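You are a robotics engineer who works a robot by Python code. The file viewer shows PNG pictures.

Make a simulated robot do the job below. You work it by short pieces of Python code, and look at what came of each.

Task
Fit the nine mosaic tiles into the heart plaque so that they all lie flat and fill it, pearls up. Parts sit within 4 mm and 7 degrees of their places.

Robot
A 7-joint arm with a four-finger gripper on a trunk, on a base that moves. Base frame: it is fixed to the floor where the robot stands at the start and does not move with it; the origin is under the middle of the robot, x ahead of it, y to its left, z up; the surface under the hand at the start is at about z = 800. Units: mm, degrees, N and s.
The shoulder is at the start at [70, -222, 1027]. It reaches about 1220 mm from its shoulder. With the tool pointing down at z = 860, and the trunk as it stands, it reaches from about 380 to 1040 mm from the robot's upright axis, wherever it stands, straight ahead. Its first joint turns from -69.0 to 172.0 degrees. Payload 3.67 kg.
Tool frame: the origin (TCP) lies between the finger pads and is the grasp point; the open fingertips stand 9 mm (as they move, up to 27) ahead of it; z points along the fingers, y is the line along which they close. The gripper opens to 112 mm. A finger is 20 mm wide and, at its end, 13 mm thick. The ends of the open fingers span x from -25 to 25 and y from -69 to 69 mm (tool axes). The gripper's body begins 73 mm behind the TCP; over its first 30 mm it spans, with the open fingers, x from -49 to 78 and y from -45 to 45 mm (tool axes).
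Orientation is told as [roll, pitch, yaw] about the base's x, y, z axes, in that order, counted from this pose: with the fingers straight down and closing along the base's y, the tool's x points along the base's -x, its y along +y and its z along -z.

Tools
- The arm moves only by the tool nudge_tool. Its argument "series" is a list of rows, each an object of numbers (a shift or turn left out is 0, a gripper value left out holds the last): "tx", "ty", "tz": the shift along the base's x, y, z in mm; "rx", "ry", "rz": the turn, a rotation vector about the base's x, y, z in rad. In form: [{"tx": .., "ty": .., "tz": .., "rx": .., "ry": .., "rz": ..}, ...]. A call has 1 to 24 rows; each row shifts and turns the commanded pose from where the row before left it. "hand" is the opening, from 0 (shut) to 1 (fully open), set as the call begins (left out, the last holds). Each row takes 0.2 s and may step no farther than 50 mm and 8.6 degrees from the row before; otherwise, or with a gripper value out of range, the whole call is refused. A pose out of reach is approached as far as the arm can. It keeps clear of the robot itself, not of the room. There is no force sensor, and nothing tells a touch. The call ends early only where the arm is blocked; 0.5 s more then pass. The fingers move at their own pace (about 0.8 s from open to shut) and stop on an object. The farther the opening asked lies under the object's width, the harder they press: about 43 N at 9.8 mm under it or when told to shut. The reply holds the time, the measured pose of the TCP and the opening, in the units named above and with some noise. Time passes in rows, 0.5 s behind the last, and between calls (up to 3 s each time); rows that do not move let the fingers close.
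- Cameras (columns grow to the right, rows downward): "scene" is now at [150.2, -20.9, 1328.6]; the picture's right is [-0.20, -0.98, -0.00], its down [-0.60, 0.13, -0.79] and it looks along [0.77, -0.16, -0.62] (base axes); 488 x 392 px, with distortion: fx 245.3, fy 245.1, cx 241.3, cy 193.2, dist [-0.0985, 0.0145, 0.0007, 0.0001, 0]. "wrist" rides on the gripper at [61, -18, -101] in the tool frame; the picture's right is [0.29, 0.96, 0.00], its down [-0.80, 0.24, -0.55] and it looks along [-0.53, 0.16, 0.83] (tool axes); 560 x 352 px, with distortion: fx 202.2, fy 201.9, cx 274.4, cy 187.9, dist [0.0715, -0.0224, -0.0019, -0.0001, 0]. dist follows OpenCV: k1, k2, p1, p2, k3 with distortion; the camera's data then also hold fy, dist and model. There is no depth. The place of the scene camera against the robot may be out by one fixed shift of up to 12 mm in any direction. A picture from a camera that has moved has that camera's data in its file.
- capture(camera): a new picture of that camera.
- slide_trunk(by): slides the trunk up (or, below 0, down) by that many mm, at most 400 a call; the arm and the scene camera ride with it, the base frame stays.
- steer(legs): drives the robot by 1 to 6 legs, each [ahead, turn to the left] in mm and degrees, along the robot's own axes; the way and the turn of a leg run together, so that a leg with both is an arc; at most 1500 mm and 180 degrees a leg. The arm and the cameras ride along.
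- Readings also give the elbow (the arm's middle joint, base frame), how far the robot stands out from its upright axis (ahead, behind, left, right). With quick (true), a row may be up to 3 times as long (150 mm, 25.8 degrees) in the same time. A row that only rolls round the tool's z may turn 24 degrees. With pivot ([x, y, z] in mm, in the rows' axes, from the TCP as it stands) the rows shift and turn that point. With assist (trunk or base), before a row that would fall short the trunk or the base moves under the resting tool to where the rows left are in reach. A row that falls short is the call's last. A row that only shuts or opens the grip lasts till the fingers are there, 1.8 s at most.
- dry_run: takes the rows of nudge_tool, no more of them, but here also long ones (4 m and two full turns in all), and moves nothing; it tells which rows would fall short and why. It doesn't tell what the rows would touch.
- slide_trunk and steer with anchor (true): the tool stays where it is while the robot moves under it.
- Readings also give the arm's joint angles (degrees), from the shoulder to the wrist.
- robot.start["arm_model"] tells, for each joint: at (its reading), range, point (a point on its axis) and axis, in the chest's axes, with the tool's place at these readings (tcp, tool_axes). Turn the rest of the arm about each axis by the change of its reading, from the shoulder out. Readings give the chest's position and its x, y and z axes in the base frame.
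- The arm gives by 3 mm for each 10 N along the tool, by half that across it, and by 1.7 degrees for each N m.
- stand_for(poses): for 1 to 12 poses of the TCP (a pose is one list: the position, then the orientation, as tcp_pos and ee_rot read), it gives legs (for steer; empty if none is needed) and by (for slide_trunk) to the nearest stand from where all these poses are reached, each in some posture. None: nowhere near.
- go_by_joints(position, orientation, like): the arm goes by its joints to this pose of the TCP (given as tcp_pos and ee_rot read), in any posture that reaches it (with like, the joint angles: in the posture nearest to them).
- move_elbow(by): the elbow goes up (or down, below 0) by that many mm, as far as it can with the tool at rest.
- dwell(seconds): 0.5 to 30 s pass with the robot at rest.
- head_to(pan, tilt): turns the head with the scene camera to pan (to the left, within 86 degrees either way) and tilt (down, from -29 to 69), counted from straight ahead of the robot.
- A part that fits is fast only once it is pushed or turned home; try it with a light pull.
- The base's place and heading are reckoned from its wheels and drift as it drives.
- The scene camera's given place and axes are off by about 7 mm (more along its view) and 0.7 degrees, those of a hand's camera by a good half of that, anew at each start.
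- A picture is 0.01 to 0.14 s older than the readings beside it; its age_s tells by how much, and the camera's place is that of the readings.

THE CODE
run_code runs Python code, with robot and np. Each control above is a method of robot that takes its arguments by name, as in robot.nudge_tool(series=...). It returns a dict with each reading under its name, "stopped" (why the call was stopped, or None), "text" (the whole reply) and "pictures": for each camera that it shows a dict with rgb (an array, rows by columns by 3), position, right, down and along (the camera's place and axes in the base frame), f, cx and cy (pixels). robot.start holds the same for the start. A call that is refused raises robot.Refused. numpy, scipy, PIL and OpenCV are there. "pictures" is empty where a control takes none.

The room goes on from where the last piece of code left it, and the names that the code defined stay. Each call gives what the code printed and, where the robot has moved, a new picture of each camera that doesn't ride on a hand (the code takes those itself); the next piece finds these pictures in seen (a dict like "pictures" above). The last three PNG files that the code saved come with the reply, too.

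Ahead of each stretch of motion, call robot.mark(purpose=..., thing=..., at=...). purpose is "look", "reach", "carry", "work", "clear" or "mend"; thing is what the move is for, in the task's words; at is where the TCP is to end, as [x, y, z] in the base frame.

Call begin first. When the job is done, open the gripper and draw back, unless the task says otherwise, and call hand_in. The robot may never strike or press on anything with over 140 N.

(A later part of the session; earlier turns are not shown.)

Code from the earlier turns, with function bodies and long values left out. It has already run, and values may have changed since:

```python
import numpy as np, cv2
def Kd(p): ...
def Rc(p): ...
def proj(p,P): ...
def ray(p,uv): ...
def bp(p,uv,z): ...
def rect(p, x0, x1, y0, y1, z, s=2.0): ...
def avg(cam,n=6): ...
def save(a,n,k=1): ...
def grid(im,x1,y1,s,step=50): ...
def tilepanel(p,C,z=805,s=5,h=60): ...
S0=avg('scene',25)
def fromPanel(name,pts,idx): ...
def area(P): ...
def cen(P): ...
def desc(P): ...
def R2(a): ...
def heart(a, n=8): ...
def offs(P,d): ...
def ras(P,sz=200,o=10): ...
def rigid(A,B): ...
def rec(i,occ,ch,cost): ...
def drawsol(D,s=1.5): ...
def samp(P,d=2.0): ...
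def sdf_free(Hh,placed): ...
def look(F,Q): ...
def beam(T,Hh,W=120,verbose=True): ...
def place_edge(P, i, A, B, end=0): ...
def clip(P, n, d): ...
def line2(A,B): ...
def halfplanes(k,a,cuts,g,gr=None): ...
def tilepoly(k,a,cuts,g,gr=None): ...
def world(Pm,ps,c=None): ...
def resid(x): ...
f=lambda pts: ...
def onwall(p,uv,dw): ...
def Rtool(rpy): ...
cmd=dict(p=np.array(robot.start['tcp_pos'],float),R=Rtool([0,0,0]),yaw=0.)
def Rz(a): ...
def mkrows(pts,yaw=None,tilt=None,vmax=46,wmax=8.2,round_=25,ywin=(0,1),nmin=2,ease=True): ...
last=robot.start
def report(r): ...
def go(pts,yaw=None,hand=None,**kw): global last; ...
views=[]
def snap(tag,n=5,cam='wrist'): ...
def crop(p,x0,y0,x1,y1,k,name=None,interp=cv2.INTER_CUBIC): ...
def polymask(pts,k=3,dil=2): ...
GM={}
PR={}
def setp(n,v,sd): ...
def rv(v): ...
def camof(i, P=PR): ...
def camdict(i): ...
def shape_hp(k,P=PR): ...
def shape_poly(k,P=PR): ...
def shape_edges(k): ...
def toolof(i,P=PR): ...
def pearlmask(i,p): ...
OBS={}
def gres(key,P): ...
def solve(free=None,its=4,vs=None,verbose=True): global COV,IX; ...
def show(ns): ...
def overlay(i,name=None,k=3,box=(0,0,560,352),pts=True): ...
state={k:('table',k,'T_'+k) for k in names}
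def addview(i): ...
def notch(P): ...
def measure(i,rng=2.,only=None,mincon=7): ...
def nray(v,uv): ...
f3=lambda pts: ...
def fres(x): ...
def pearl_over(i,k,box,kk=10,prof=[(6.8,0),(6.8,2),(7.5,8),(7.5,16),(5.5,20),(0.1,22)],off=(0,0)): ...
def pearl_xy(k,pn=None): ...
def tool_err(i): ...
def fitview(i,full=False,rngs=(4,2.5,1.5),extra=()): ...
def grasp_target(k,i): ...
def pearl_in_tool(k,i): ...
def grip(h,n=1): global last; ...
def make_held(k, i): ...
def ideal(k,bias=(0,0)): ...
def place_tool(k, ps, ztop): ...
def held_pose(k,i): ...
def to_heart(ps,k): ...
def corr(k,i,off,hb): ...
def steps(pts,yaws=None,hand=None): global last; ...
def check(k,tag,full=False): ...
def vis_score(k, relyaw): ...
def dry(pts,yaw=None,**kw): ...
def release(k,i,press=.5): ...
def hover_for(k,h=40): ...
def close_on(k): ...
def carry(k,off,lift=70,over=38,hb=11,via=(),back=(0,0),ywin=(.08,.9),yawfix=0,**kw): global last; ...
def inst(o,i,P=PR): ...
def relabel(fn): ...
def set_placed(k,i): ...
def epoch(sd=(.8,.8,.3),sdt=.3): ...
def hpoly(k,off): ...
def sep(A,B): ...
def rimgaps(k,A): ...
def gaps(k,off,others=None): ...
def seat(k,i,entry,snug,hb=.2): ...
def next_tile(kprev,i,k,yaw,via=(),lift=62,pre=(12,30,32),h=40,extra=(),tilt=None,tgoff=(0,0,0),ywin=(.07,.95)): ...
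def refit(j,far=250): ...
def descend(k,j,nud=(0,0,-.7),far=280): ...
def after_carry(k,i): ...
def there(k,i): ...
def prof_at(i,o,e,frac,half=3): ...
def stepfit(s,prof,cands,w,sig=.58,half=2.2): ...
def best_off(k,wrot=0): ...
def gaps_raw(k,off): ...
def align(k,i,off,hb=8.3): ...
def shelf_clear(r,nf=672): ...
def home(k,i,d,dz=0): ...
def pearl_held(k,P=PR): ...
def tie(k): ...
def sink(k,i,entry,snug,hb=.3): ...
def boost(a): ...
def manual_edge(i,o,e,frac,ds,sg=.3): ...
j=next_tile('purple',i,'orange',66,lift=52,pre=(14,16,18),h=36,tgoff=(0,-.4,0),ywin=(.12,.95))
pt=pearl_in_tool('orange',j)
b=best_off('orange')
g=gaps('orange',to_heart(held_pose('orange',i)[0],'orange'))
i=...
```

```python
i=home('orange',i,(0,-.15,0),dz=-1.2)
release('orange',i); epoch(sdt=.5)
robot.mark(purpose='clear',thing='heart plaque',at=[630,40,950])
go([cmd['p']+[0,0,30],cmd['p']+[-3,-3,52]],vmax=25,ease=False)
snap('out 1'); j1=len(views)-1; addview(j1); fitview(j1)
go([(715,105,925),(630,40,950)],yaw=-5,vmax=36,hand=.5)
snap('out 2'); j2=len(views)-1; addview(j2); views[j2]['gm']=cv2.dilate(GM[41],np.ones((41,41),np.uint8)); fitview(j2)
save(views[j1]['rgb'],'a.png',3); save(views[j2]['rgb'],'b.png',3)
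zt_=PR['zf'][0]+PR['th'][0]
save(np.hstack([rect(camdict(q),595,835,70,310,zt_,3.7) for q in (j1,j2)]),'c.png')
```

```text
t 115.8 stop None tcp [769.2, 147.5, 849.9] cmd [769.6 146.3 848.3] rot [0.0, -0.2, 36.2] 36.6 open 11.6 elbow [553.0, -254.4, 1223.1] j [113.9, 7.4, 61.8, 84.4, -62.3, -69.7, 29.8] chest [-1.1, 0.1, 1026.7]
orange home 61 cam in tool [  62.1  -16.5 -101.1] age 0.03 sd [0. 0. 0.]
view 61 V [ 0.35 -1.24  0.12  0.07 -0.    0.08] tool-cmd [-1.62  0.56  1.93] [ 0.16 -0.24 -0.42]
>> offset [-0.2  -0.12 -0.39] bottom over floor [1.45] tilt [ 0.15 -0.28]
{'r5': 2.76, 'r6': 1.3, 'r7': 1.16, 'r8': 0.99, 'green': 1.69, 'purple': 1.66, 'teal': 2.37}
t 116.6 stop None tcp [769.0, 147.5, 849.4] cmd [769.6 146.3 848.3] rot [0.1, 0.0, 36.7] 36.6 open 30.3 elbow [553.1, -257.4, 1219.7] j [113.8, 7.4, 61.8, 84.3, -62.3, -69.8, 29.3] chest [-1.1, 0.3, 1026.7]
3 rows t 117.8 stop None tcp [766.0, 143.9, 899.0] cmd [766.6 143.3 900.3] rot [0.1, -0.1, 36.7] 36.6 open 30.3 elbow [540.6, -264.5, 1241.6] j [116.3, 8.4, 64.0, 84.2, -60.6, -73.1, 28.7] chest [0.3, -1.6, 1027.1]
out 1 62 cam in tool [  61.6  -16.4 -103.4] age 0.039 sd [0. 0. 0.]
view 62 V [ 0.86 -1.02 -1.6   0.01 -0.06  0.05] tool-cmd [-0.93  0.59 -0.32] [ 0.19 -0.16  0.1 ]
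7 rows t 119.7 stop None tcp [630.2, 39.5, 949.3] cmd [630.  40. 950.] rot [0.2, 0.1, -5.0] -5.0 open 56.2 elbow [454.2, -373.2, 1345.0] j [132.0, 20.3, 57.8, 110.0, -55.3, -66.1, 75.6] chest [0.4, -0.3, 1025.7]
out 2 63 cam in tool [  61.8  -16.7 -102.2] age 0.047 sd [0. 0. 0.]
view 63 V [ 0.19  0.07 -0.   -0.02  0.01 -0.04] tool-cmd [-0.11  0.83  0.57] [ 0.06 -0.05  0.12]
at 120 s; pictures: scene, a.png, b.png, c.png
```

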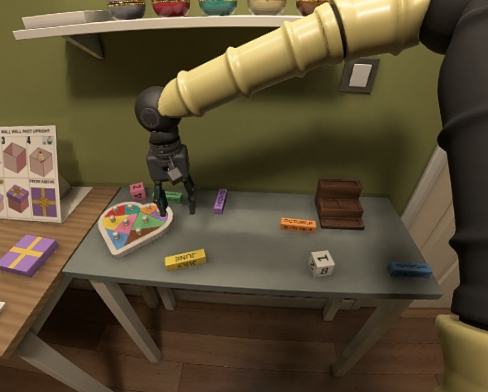

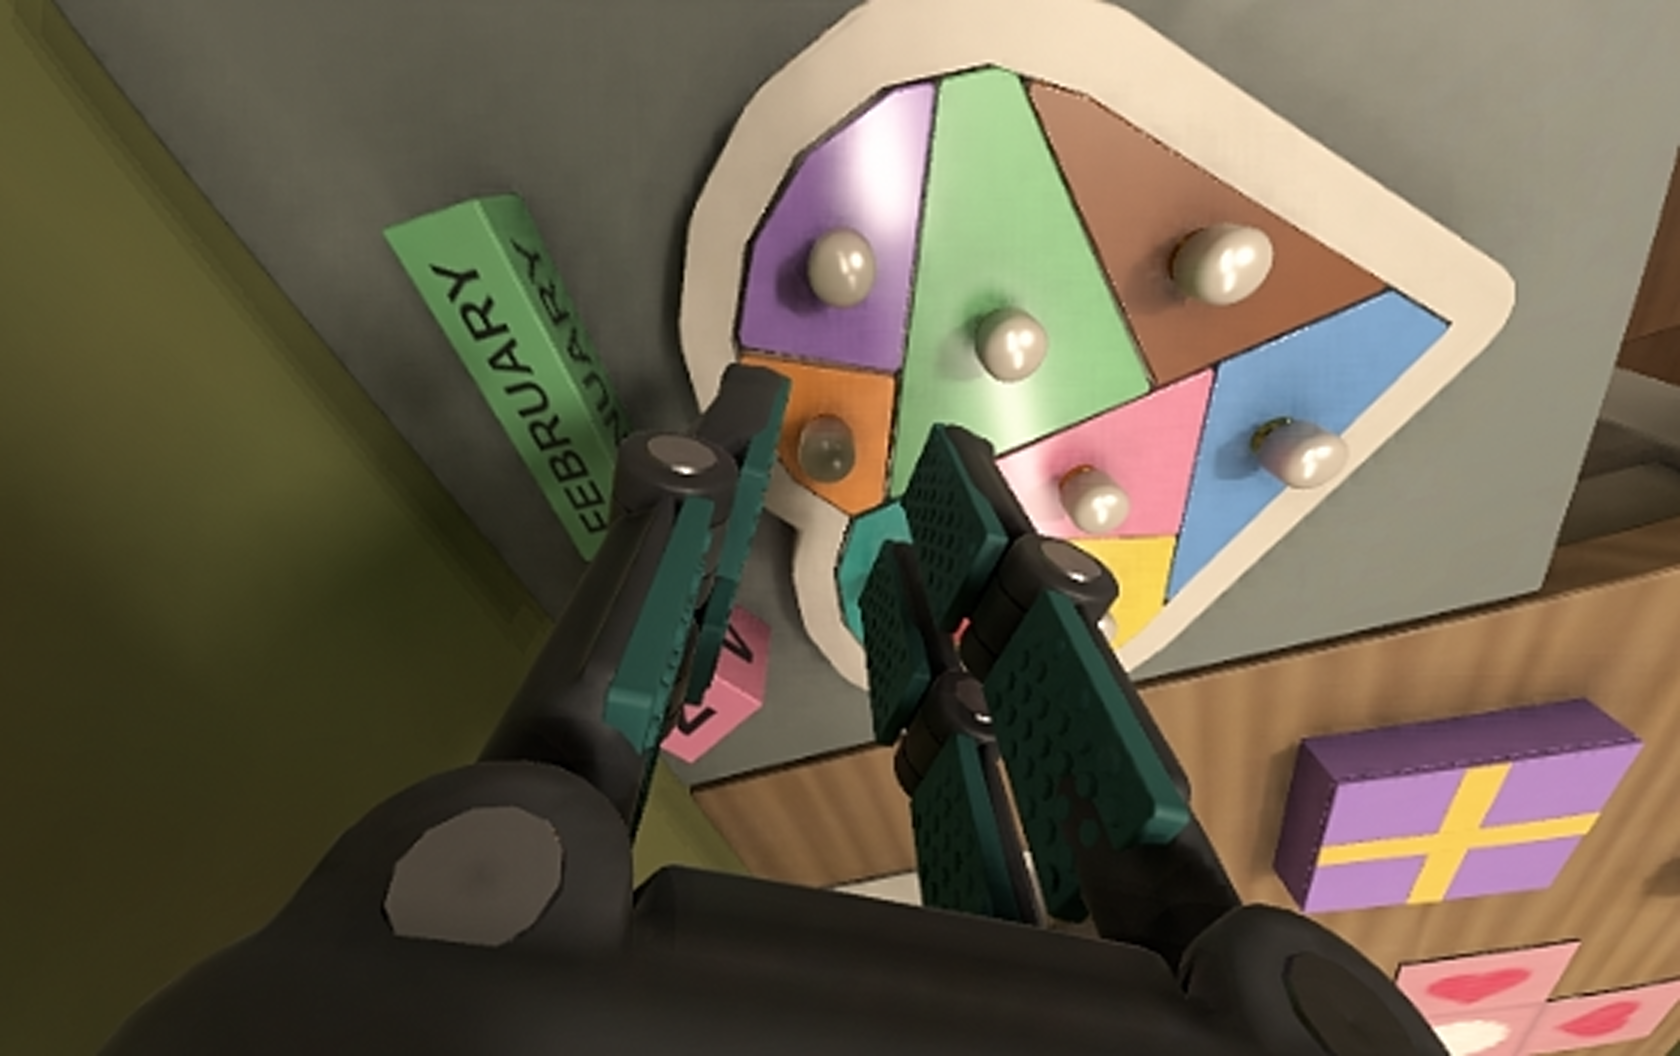

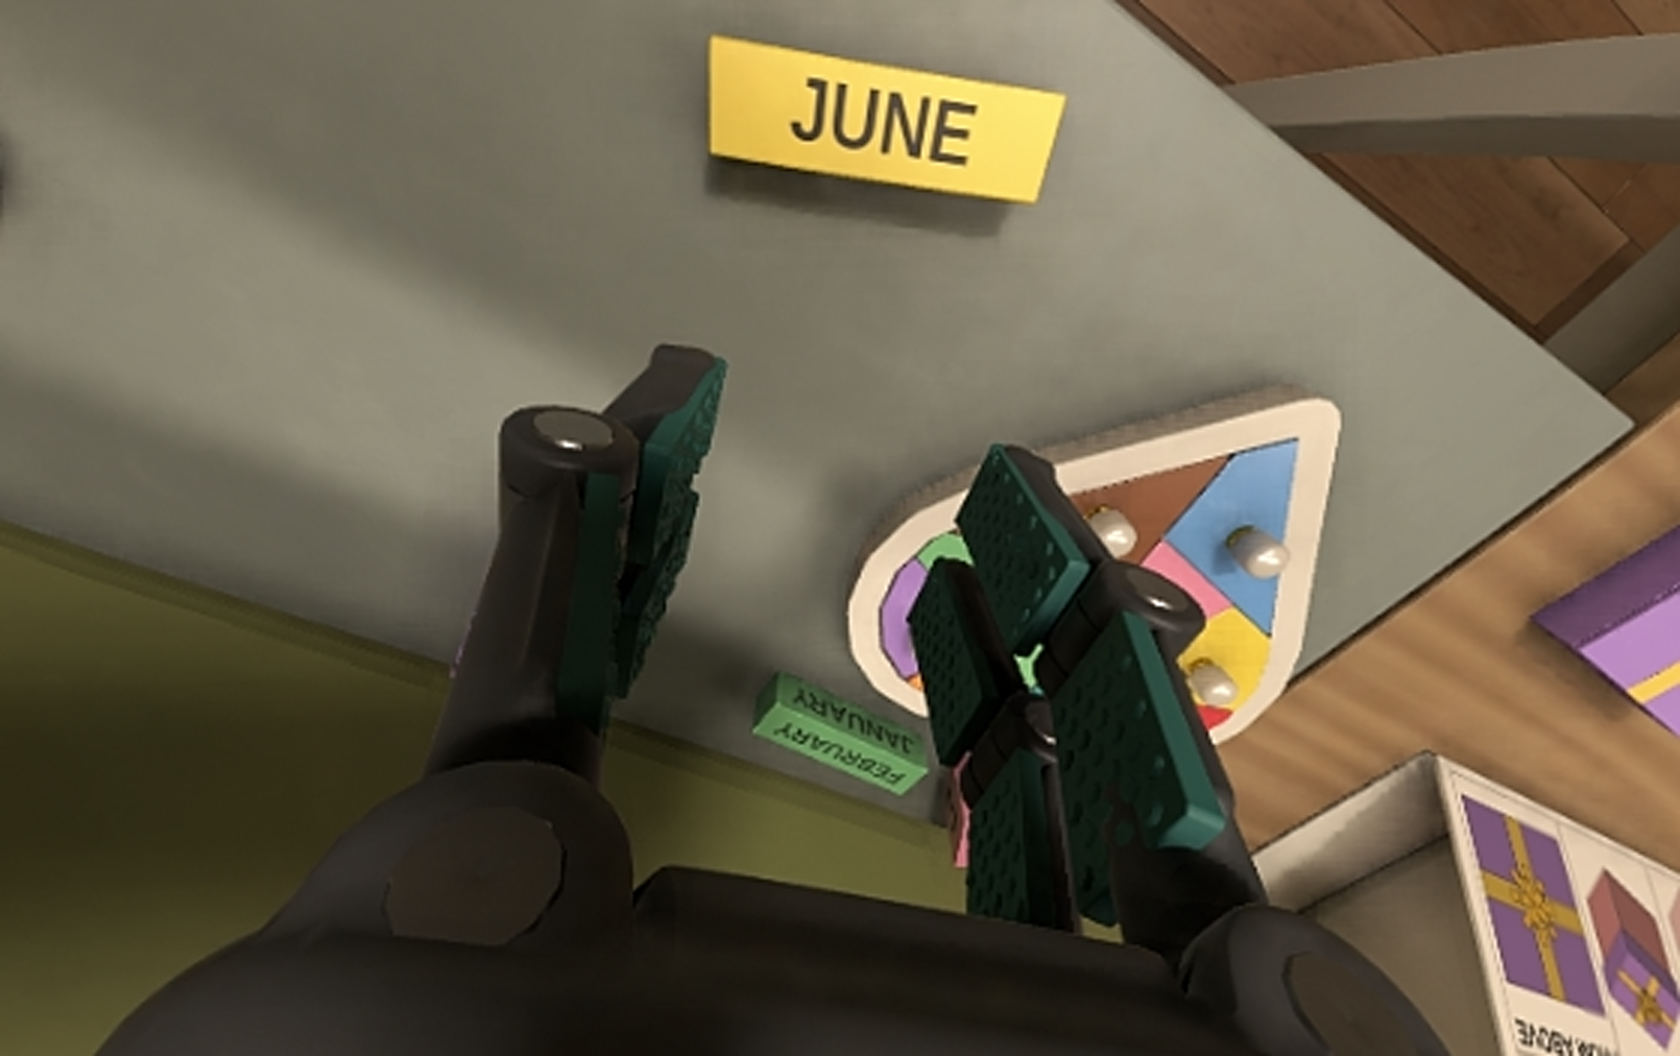

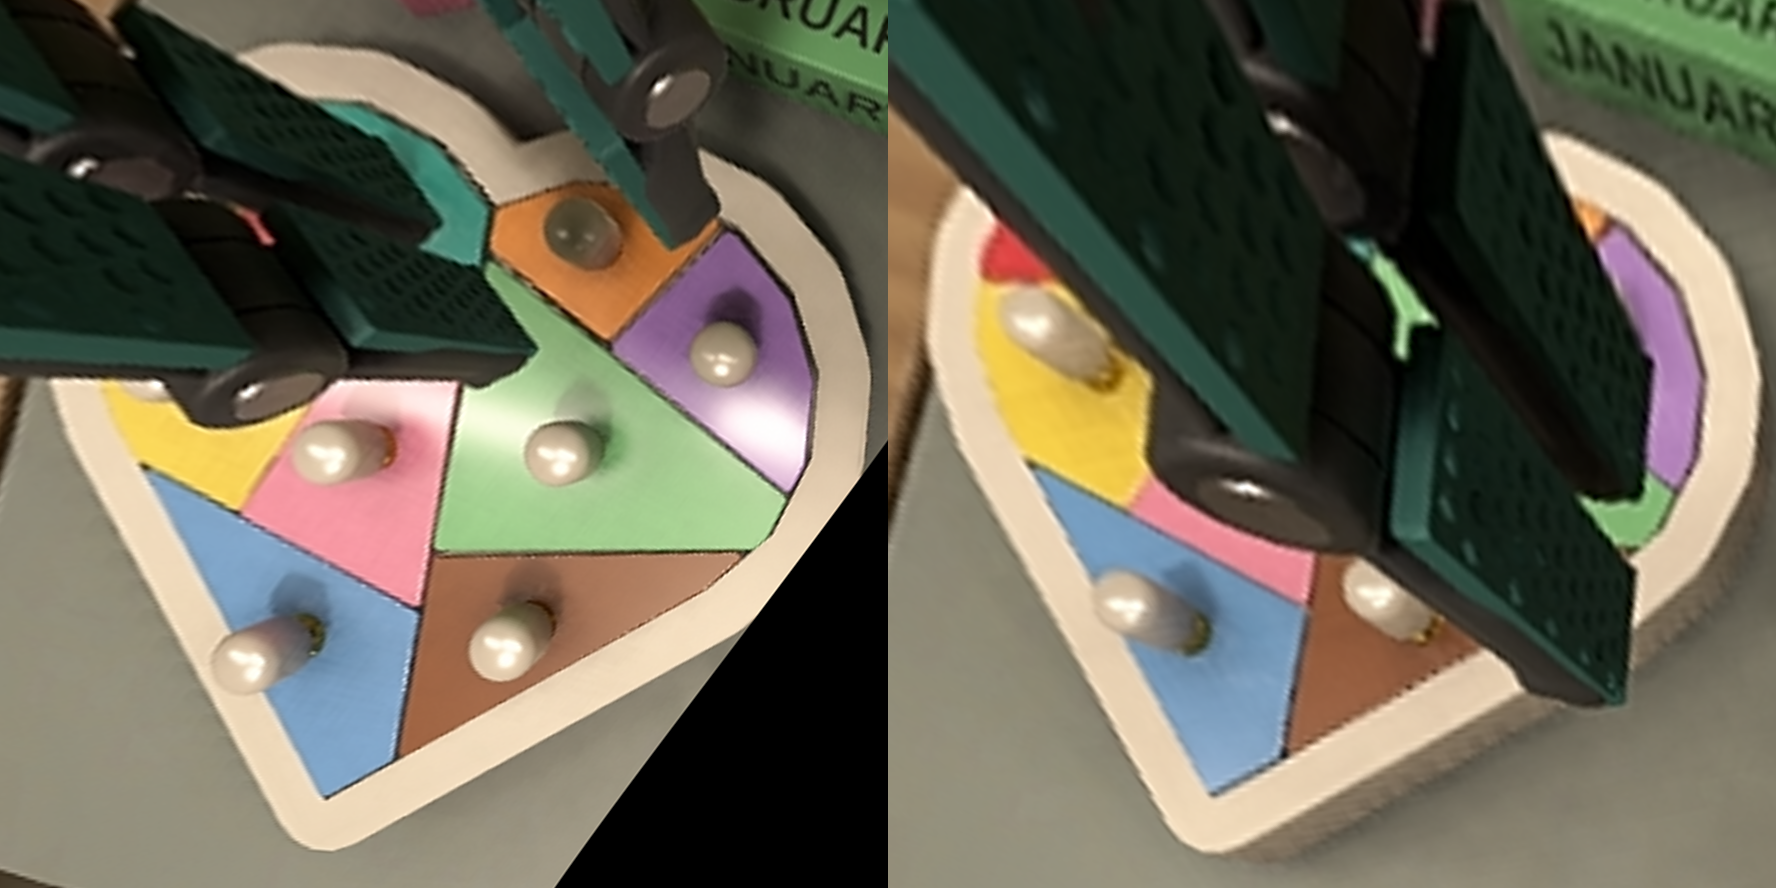

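```python
for k,o in state.items():
    x=PR[o[2]]; print(k,'offset mm',np.hypot(*x[:2]).round(1),'deg',x[2].round(1))
prof=[(7,0),(8,10),(8,19),(0.1,23)]
save(np.hstack([crop(views[j1],235,100,325,190,10),pearl_over(j1,'orange',(235,100,325,190),10,prof)]),'a.png')
S2=avg('scene',12)
save(np.vstack([S0['rgb'][160:300,0:450],S2['rgb'][160:300,0:450]]),'s.png',4)
save(np.hstack([crop(views[52],360,0,560,150,5),crop(views[47],290,50,440,200,5)]),'b.png')
print(PR['hp'],PR['hp@1'])
```

```text
green offset mm 1.5 deg -0.7
pink offset mm 0.9 deg 0.2
purple offset mm 2.2 deg -0.2
red offset mm 1.1 deg 0.2
orange offset mm 0.2 deg -0.4
blue offset mm 1.0 deg -0.4
brown offset mm 0.9 deg 0.1
yellow offset mm 0.5 deg -0.3
teal offset mm 1.6 deg -0.1
[619.16708635 222.03223134 -61.05770149] [619.09646747 222.05502056 -61.22808511]
at 120 s; pictures: a.png, s.png, b.png
```

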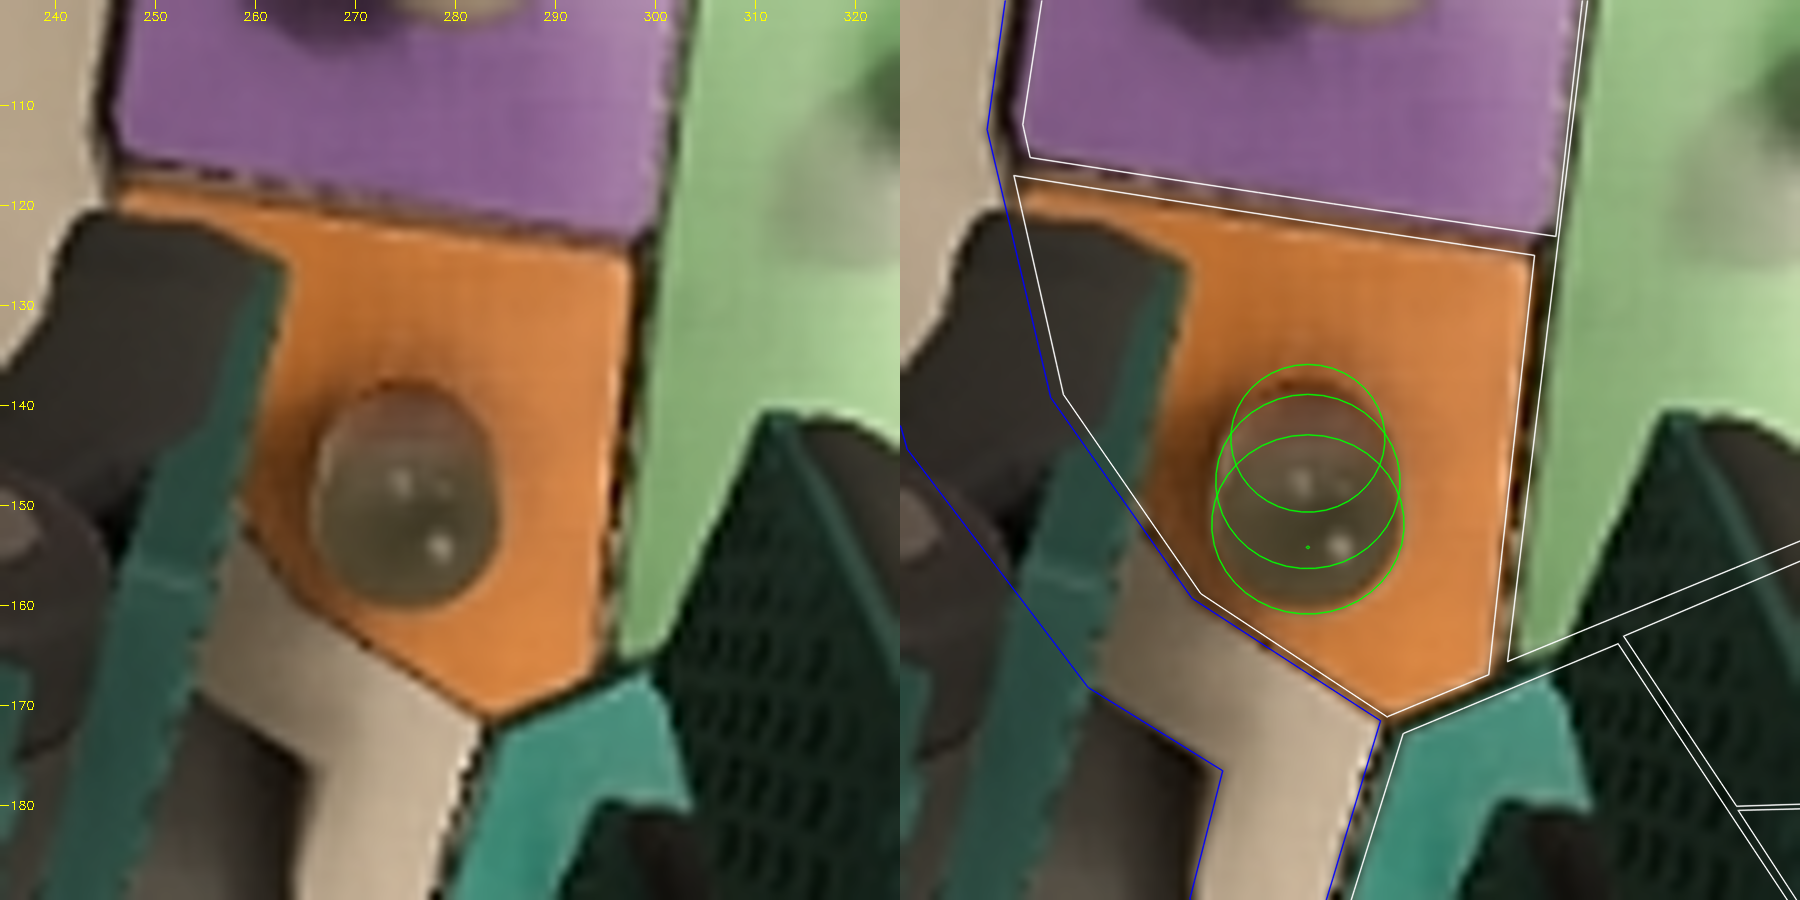

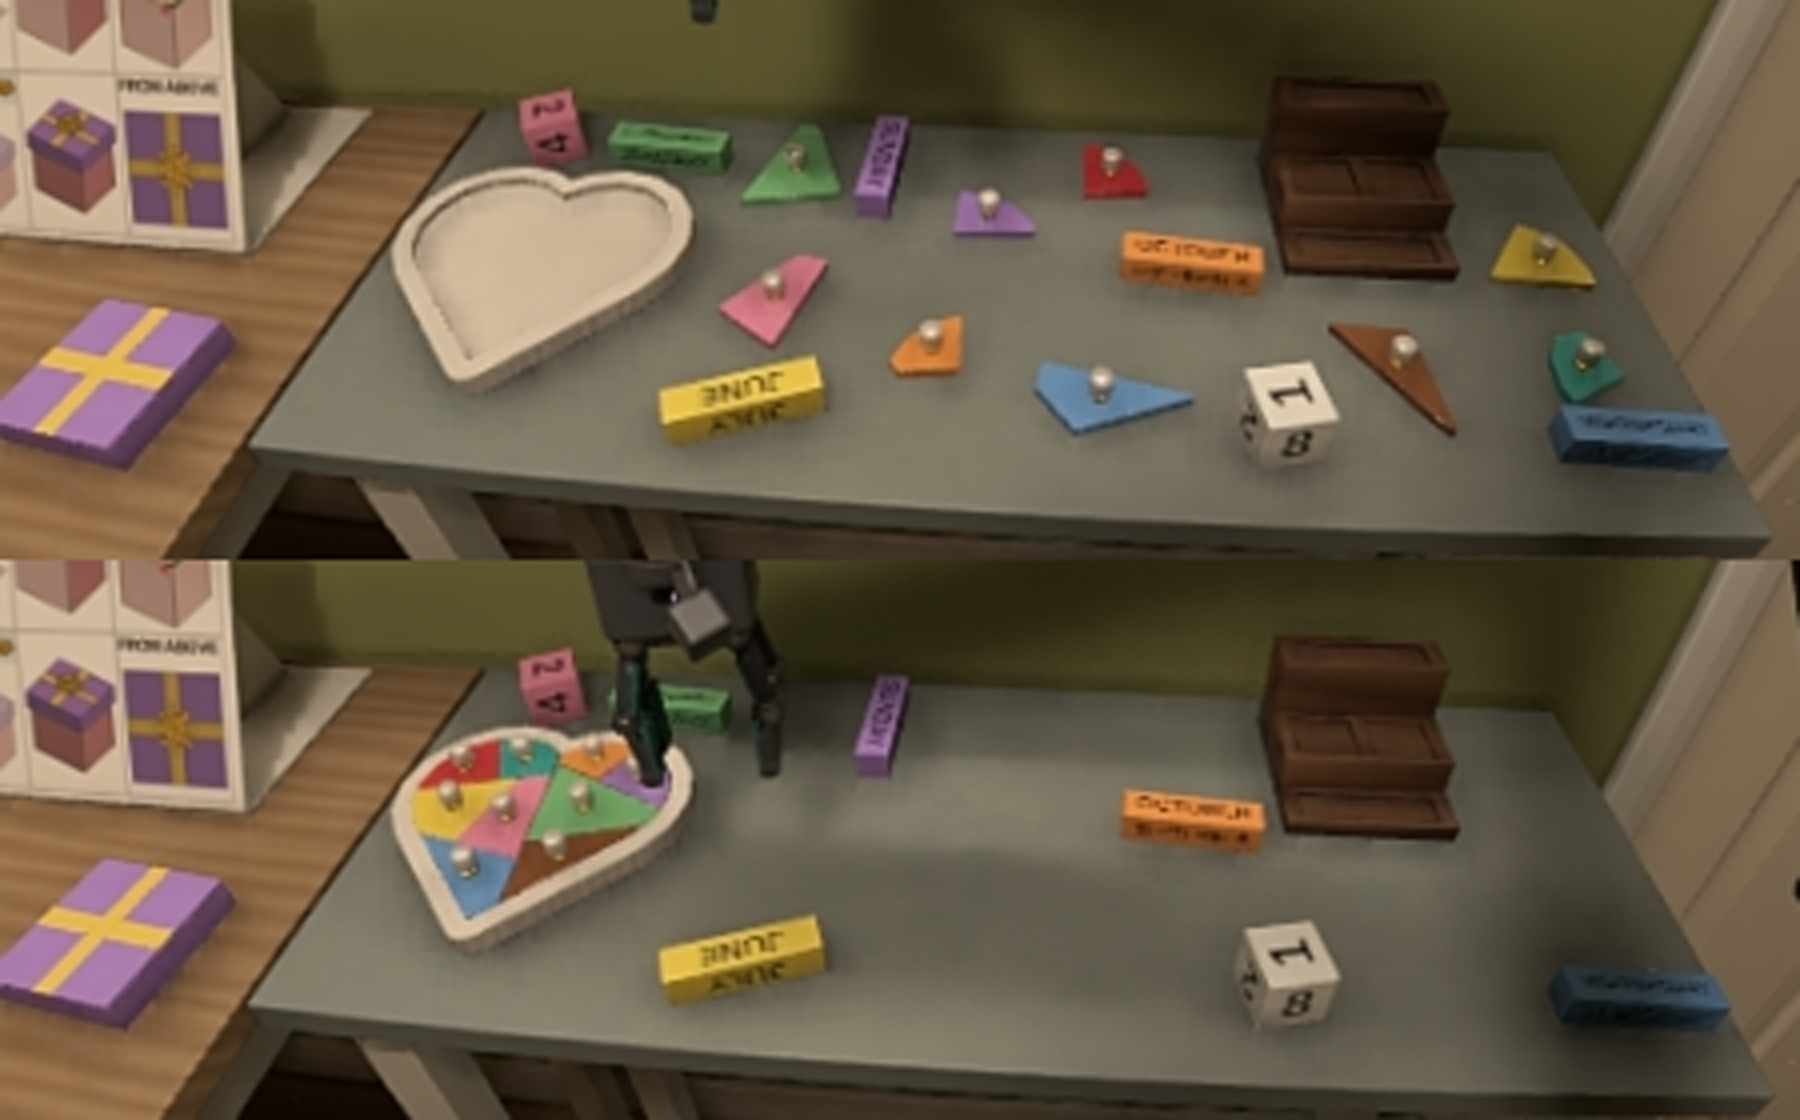

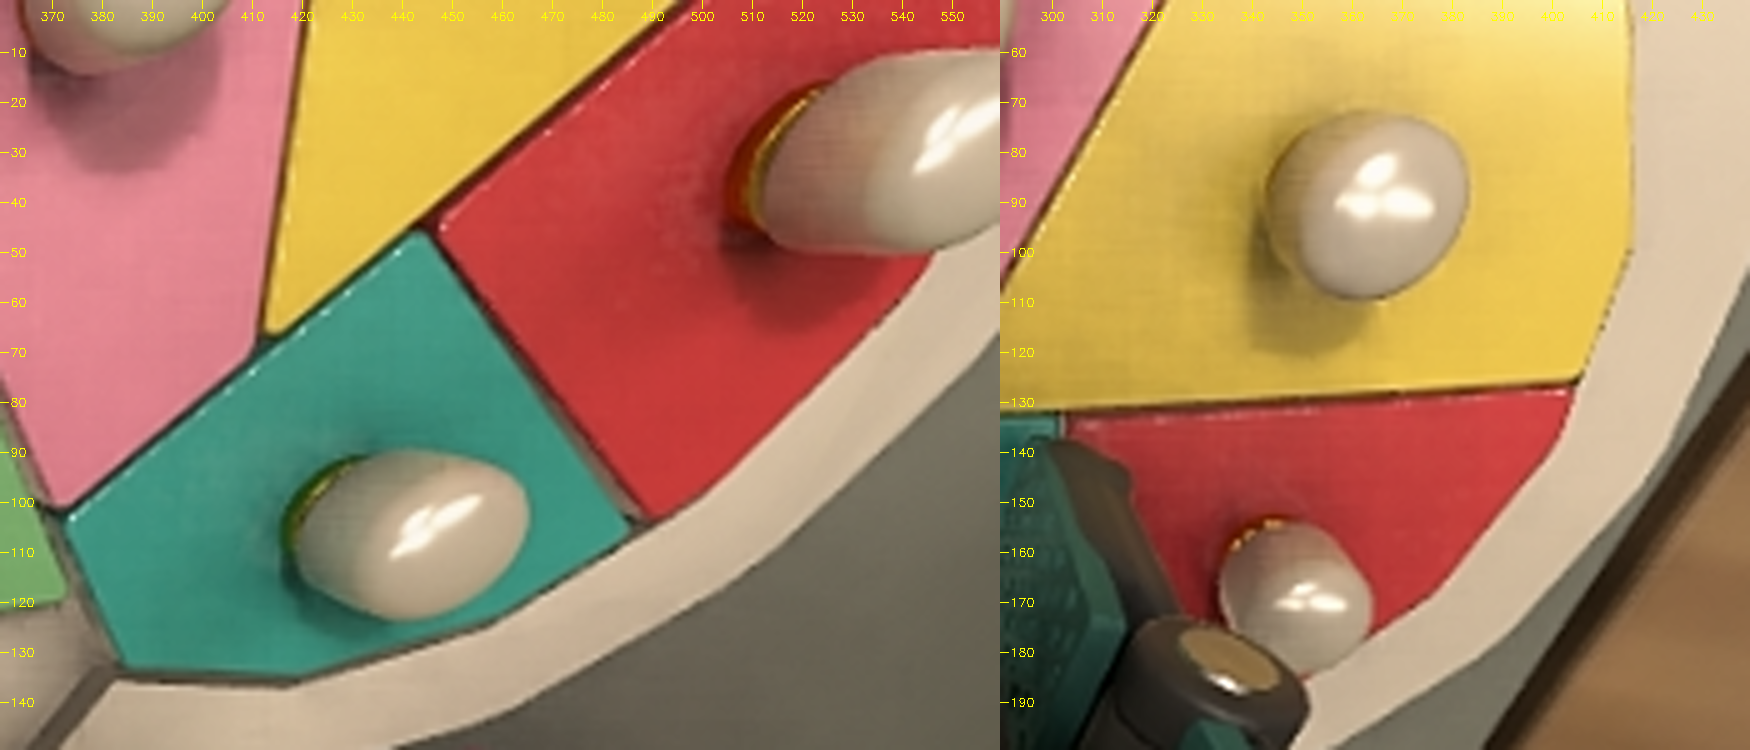

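Request:
hand_in()

```text
Handed in.
```

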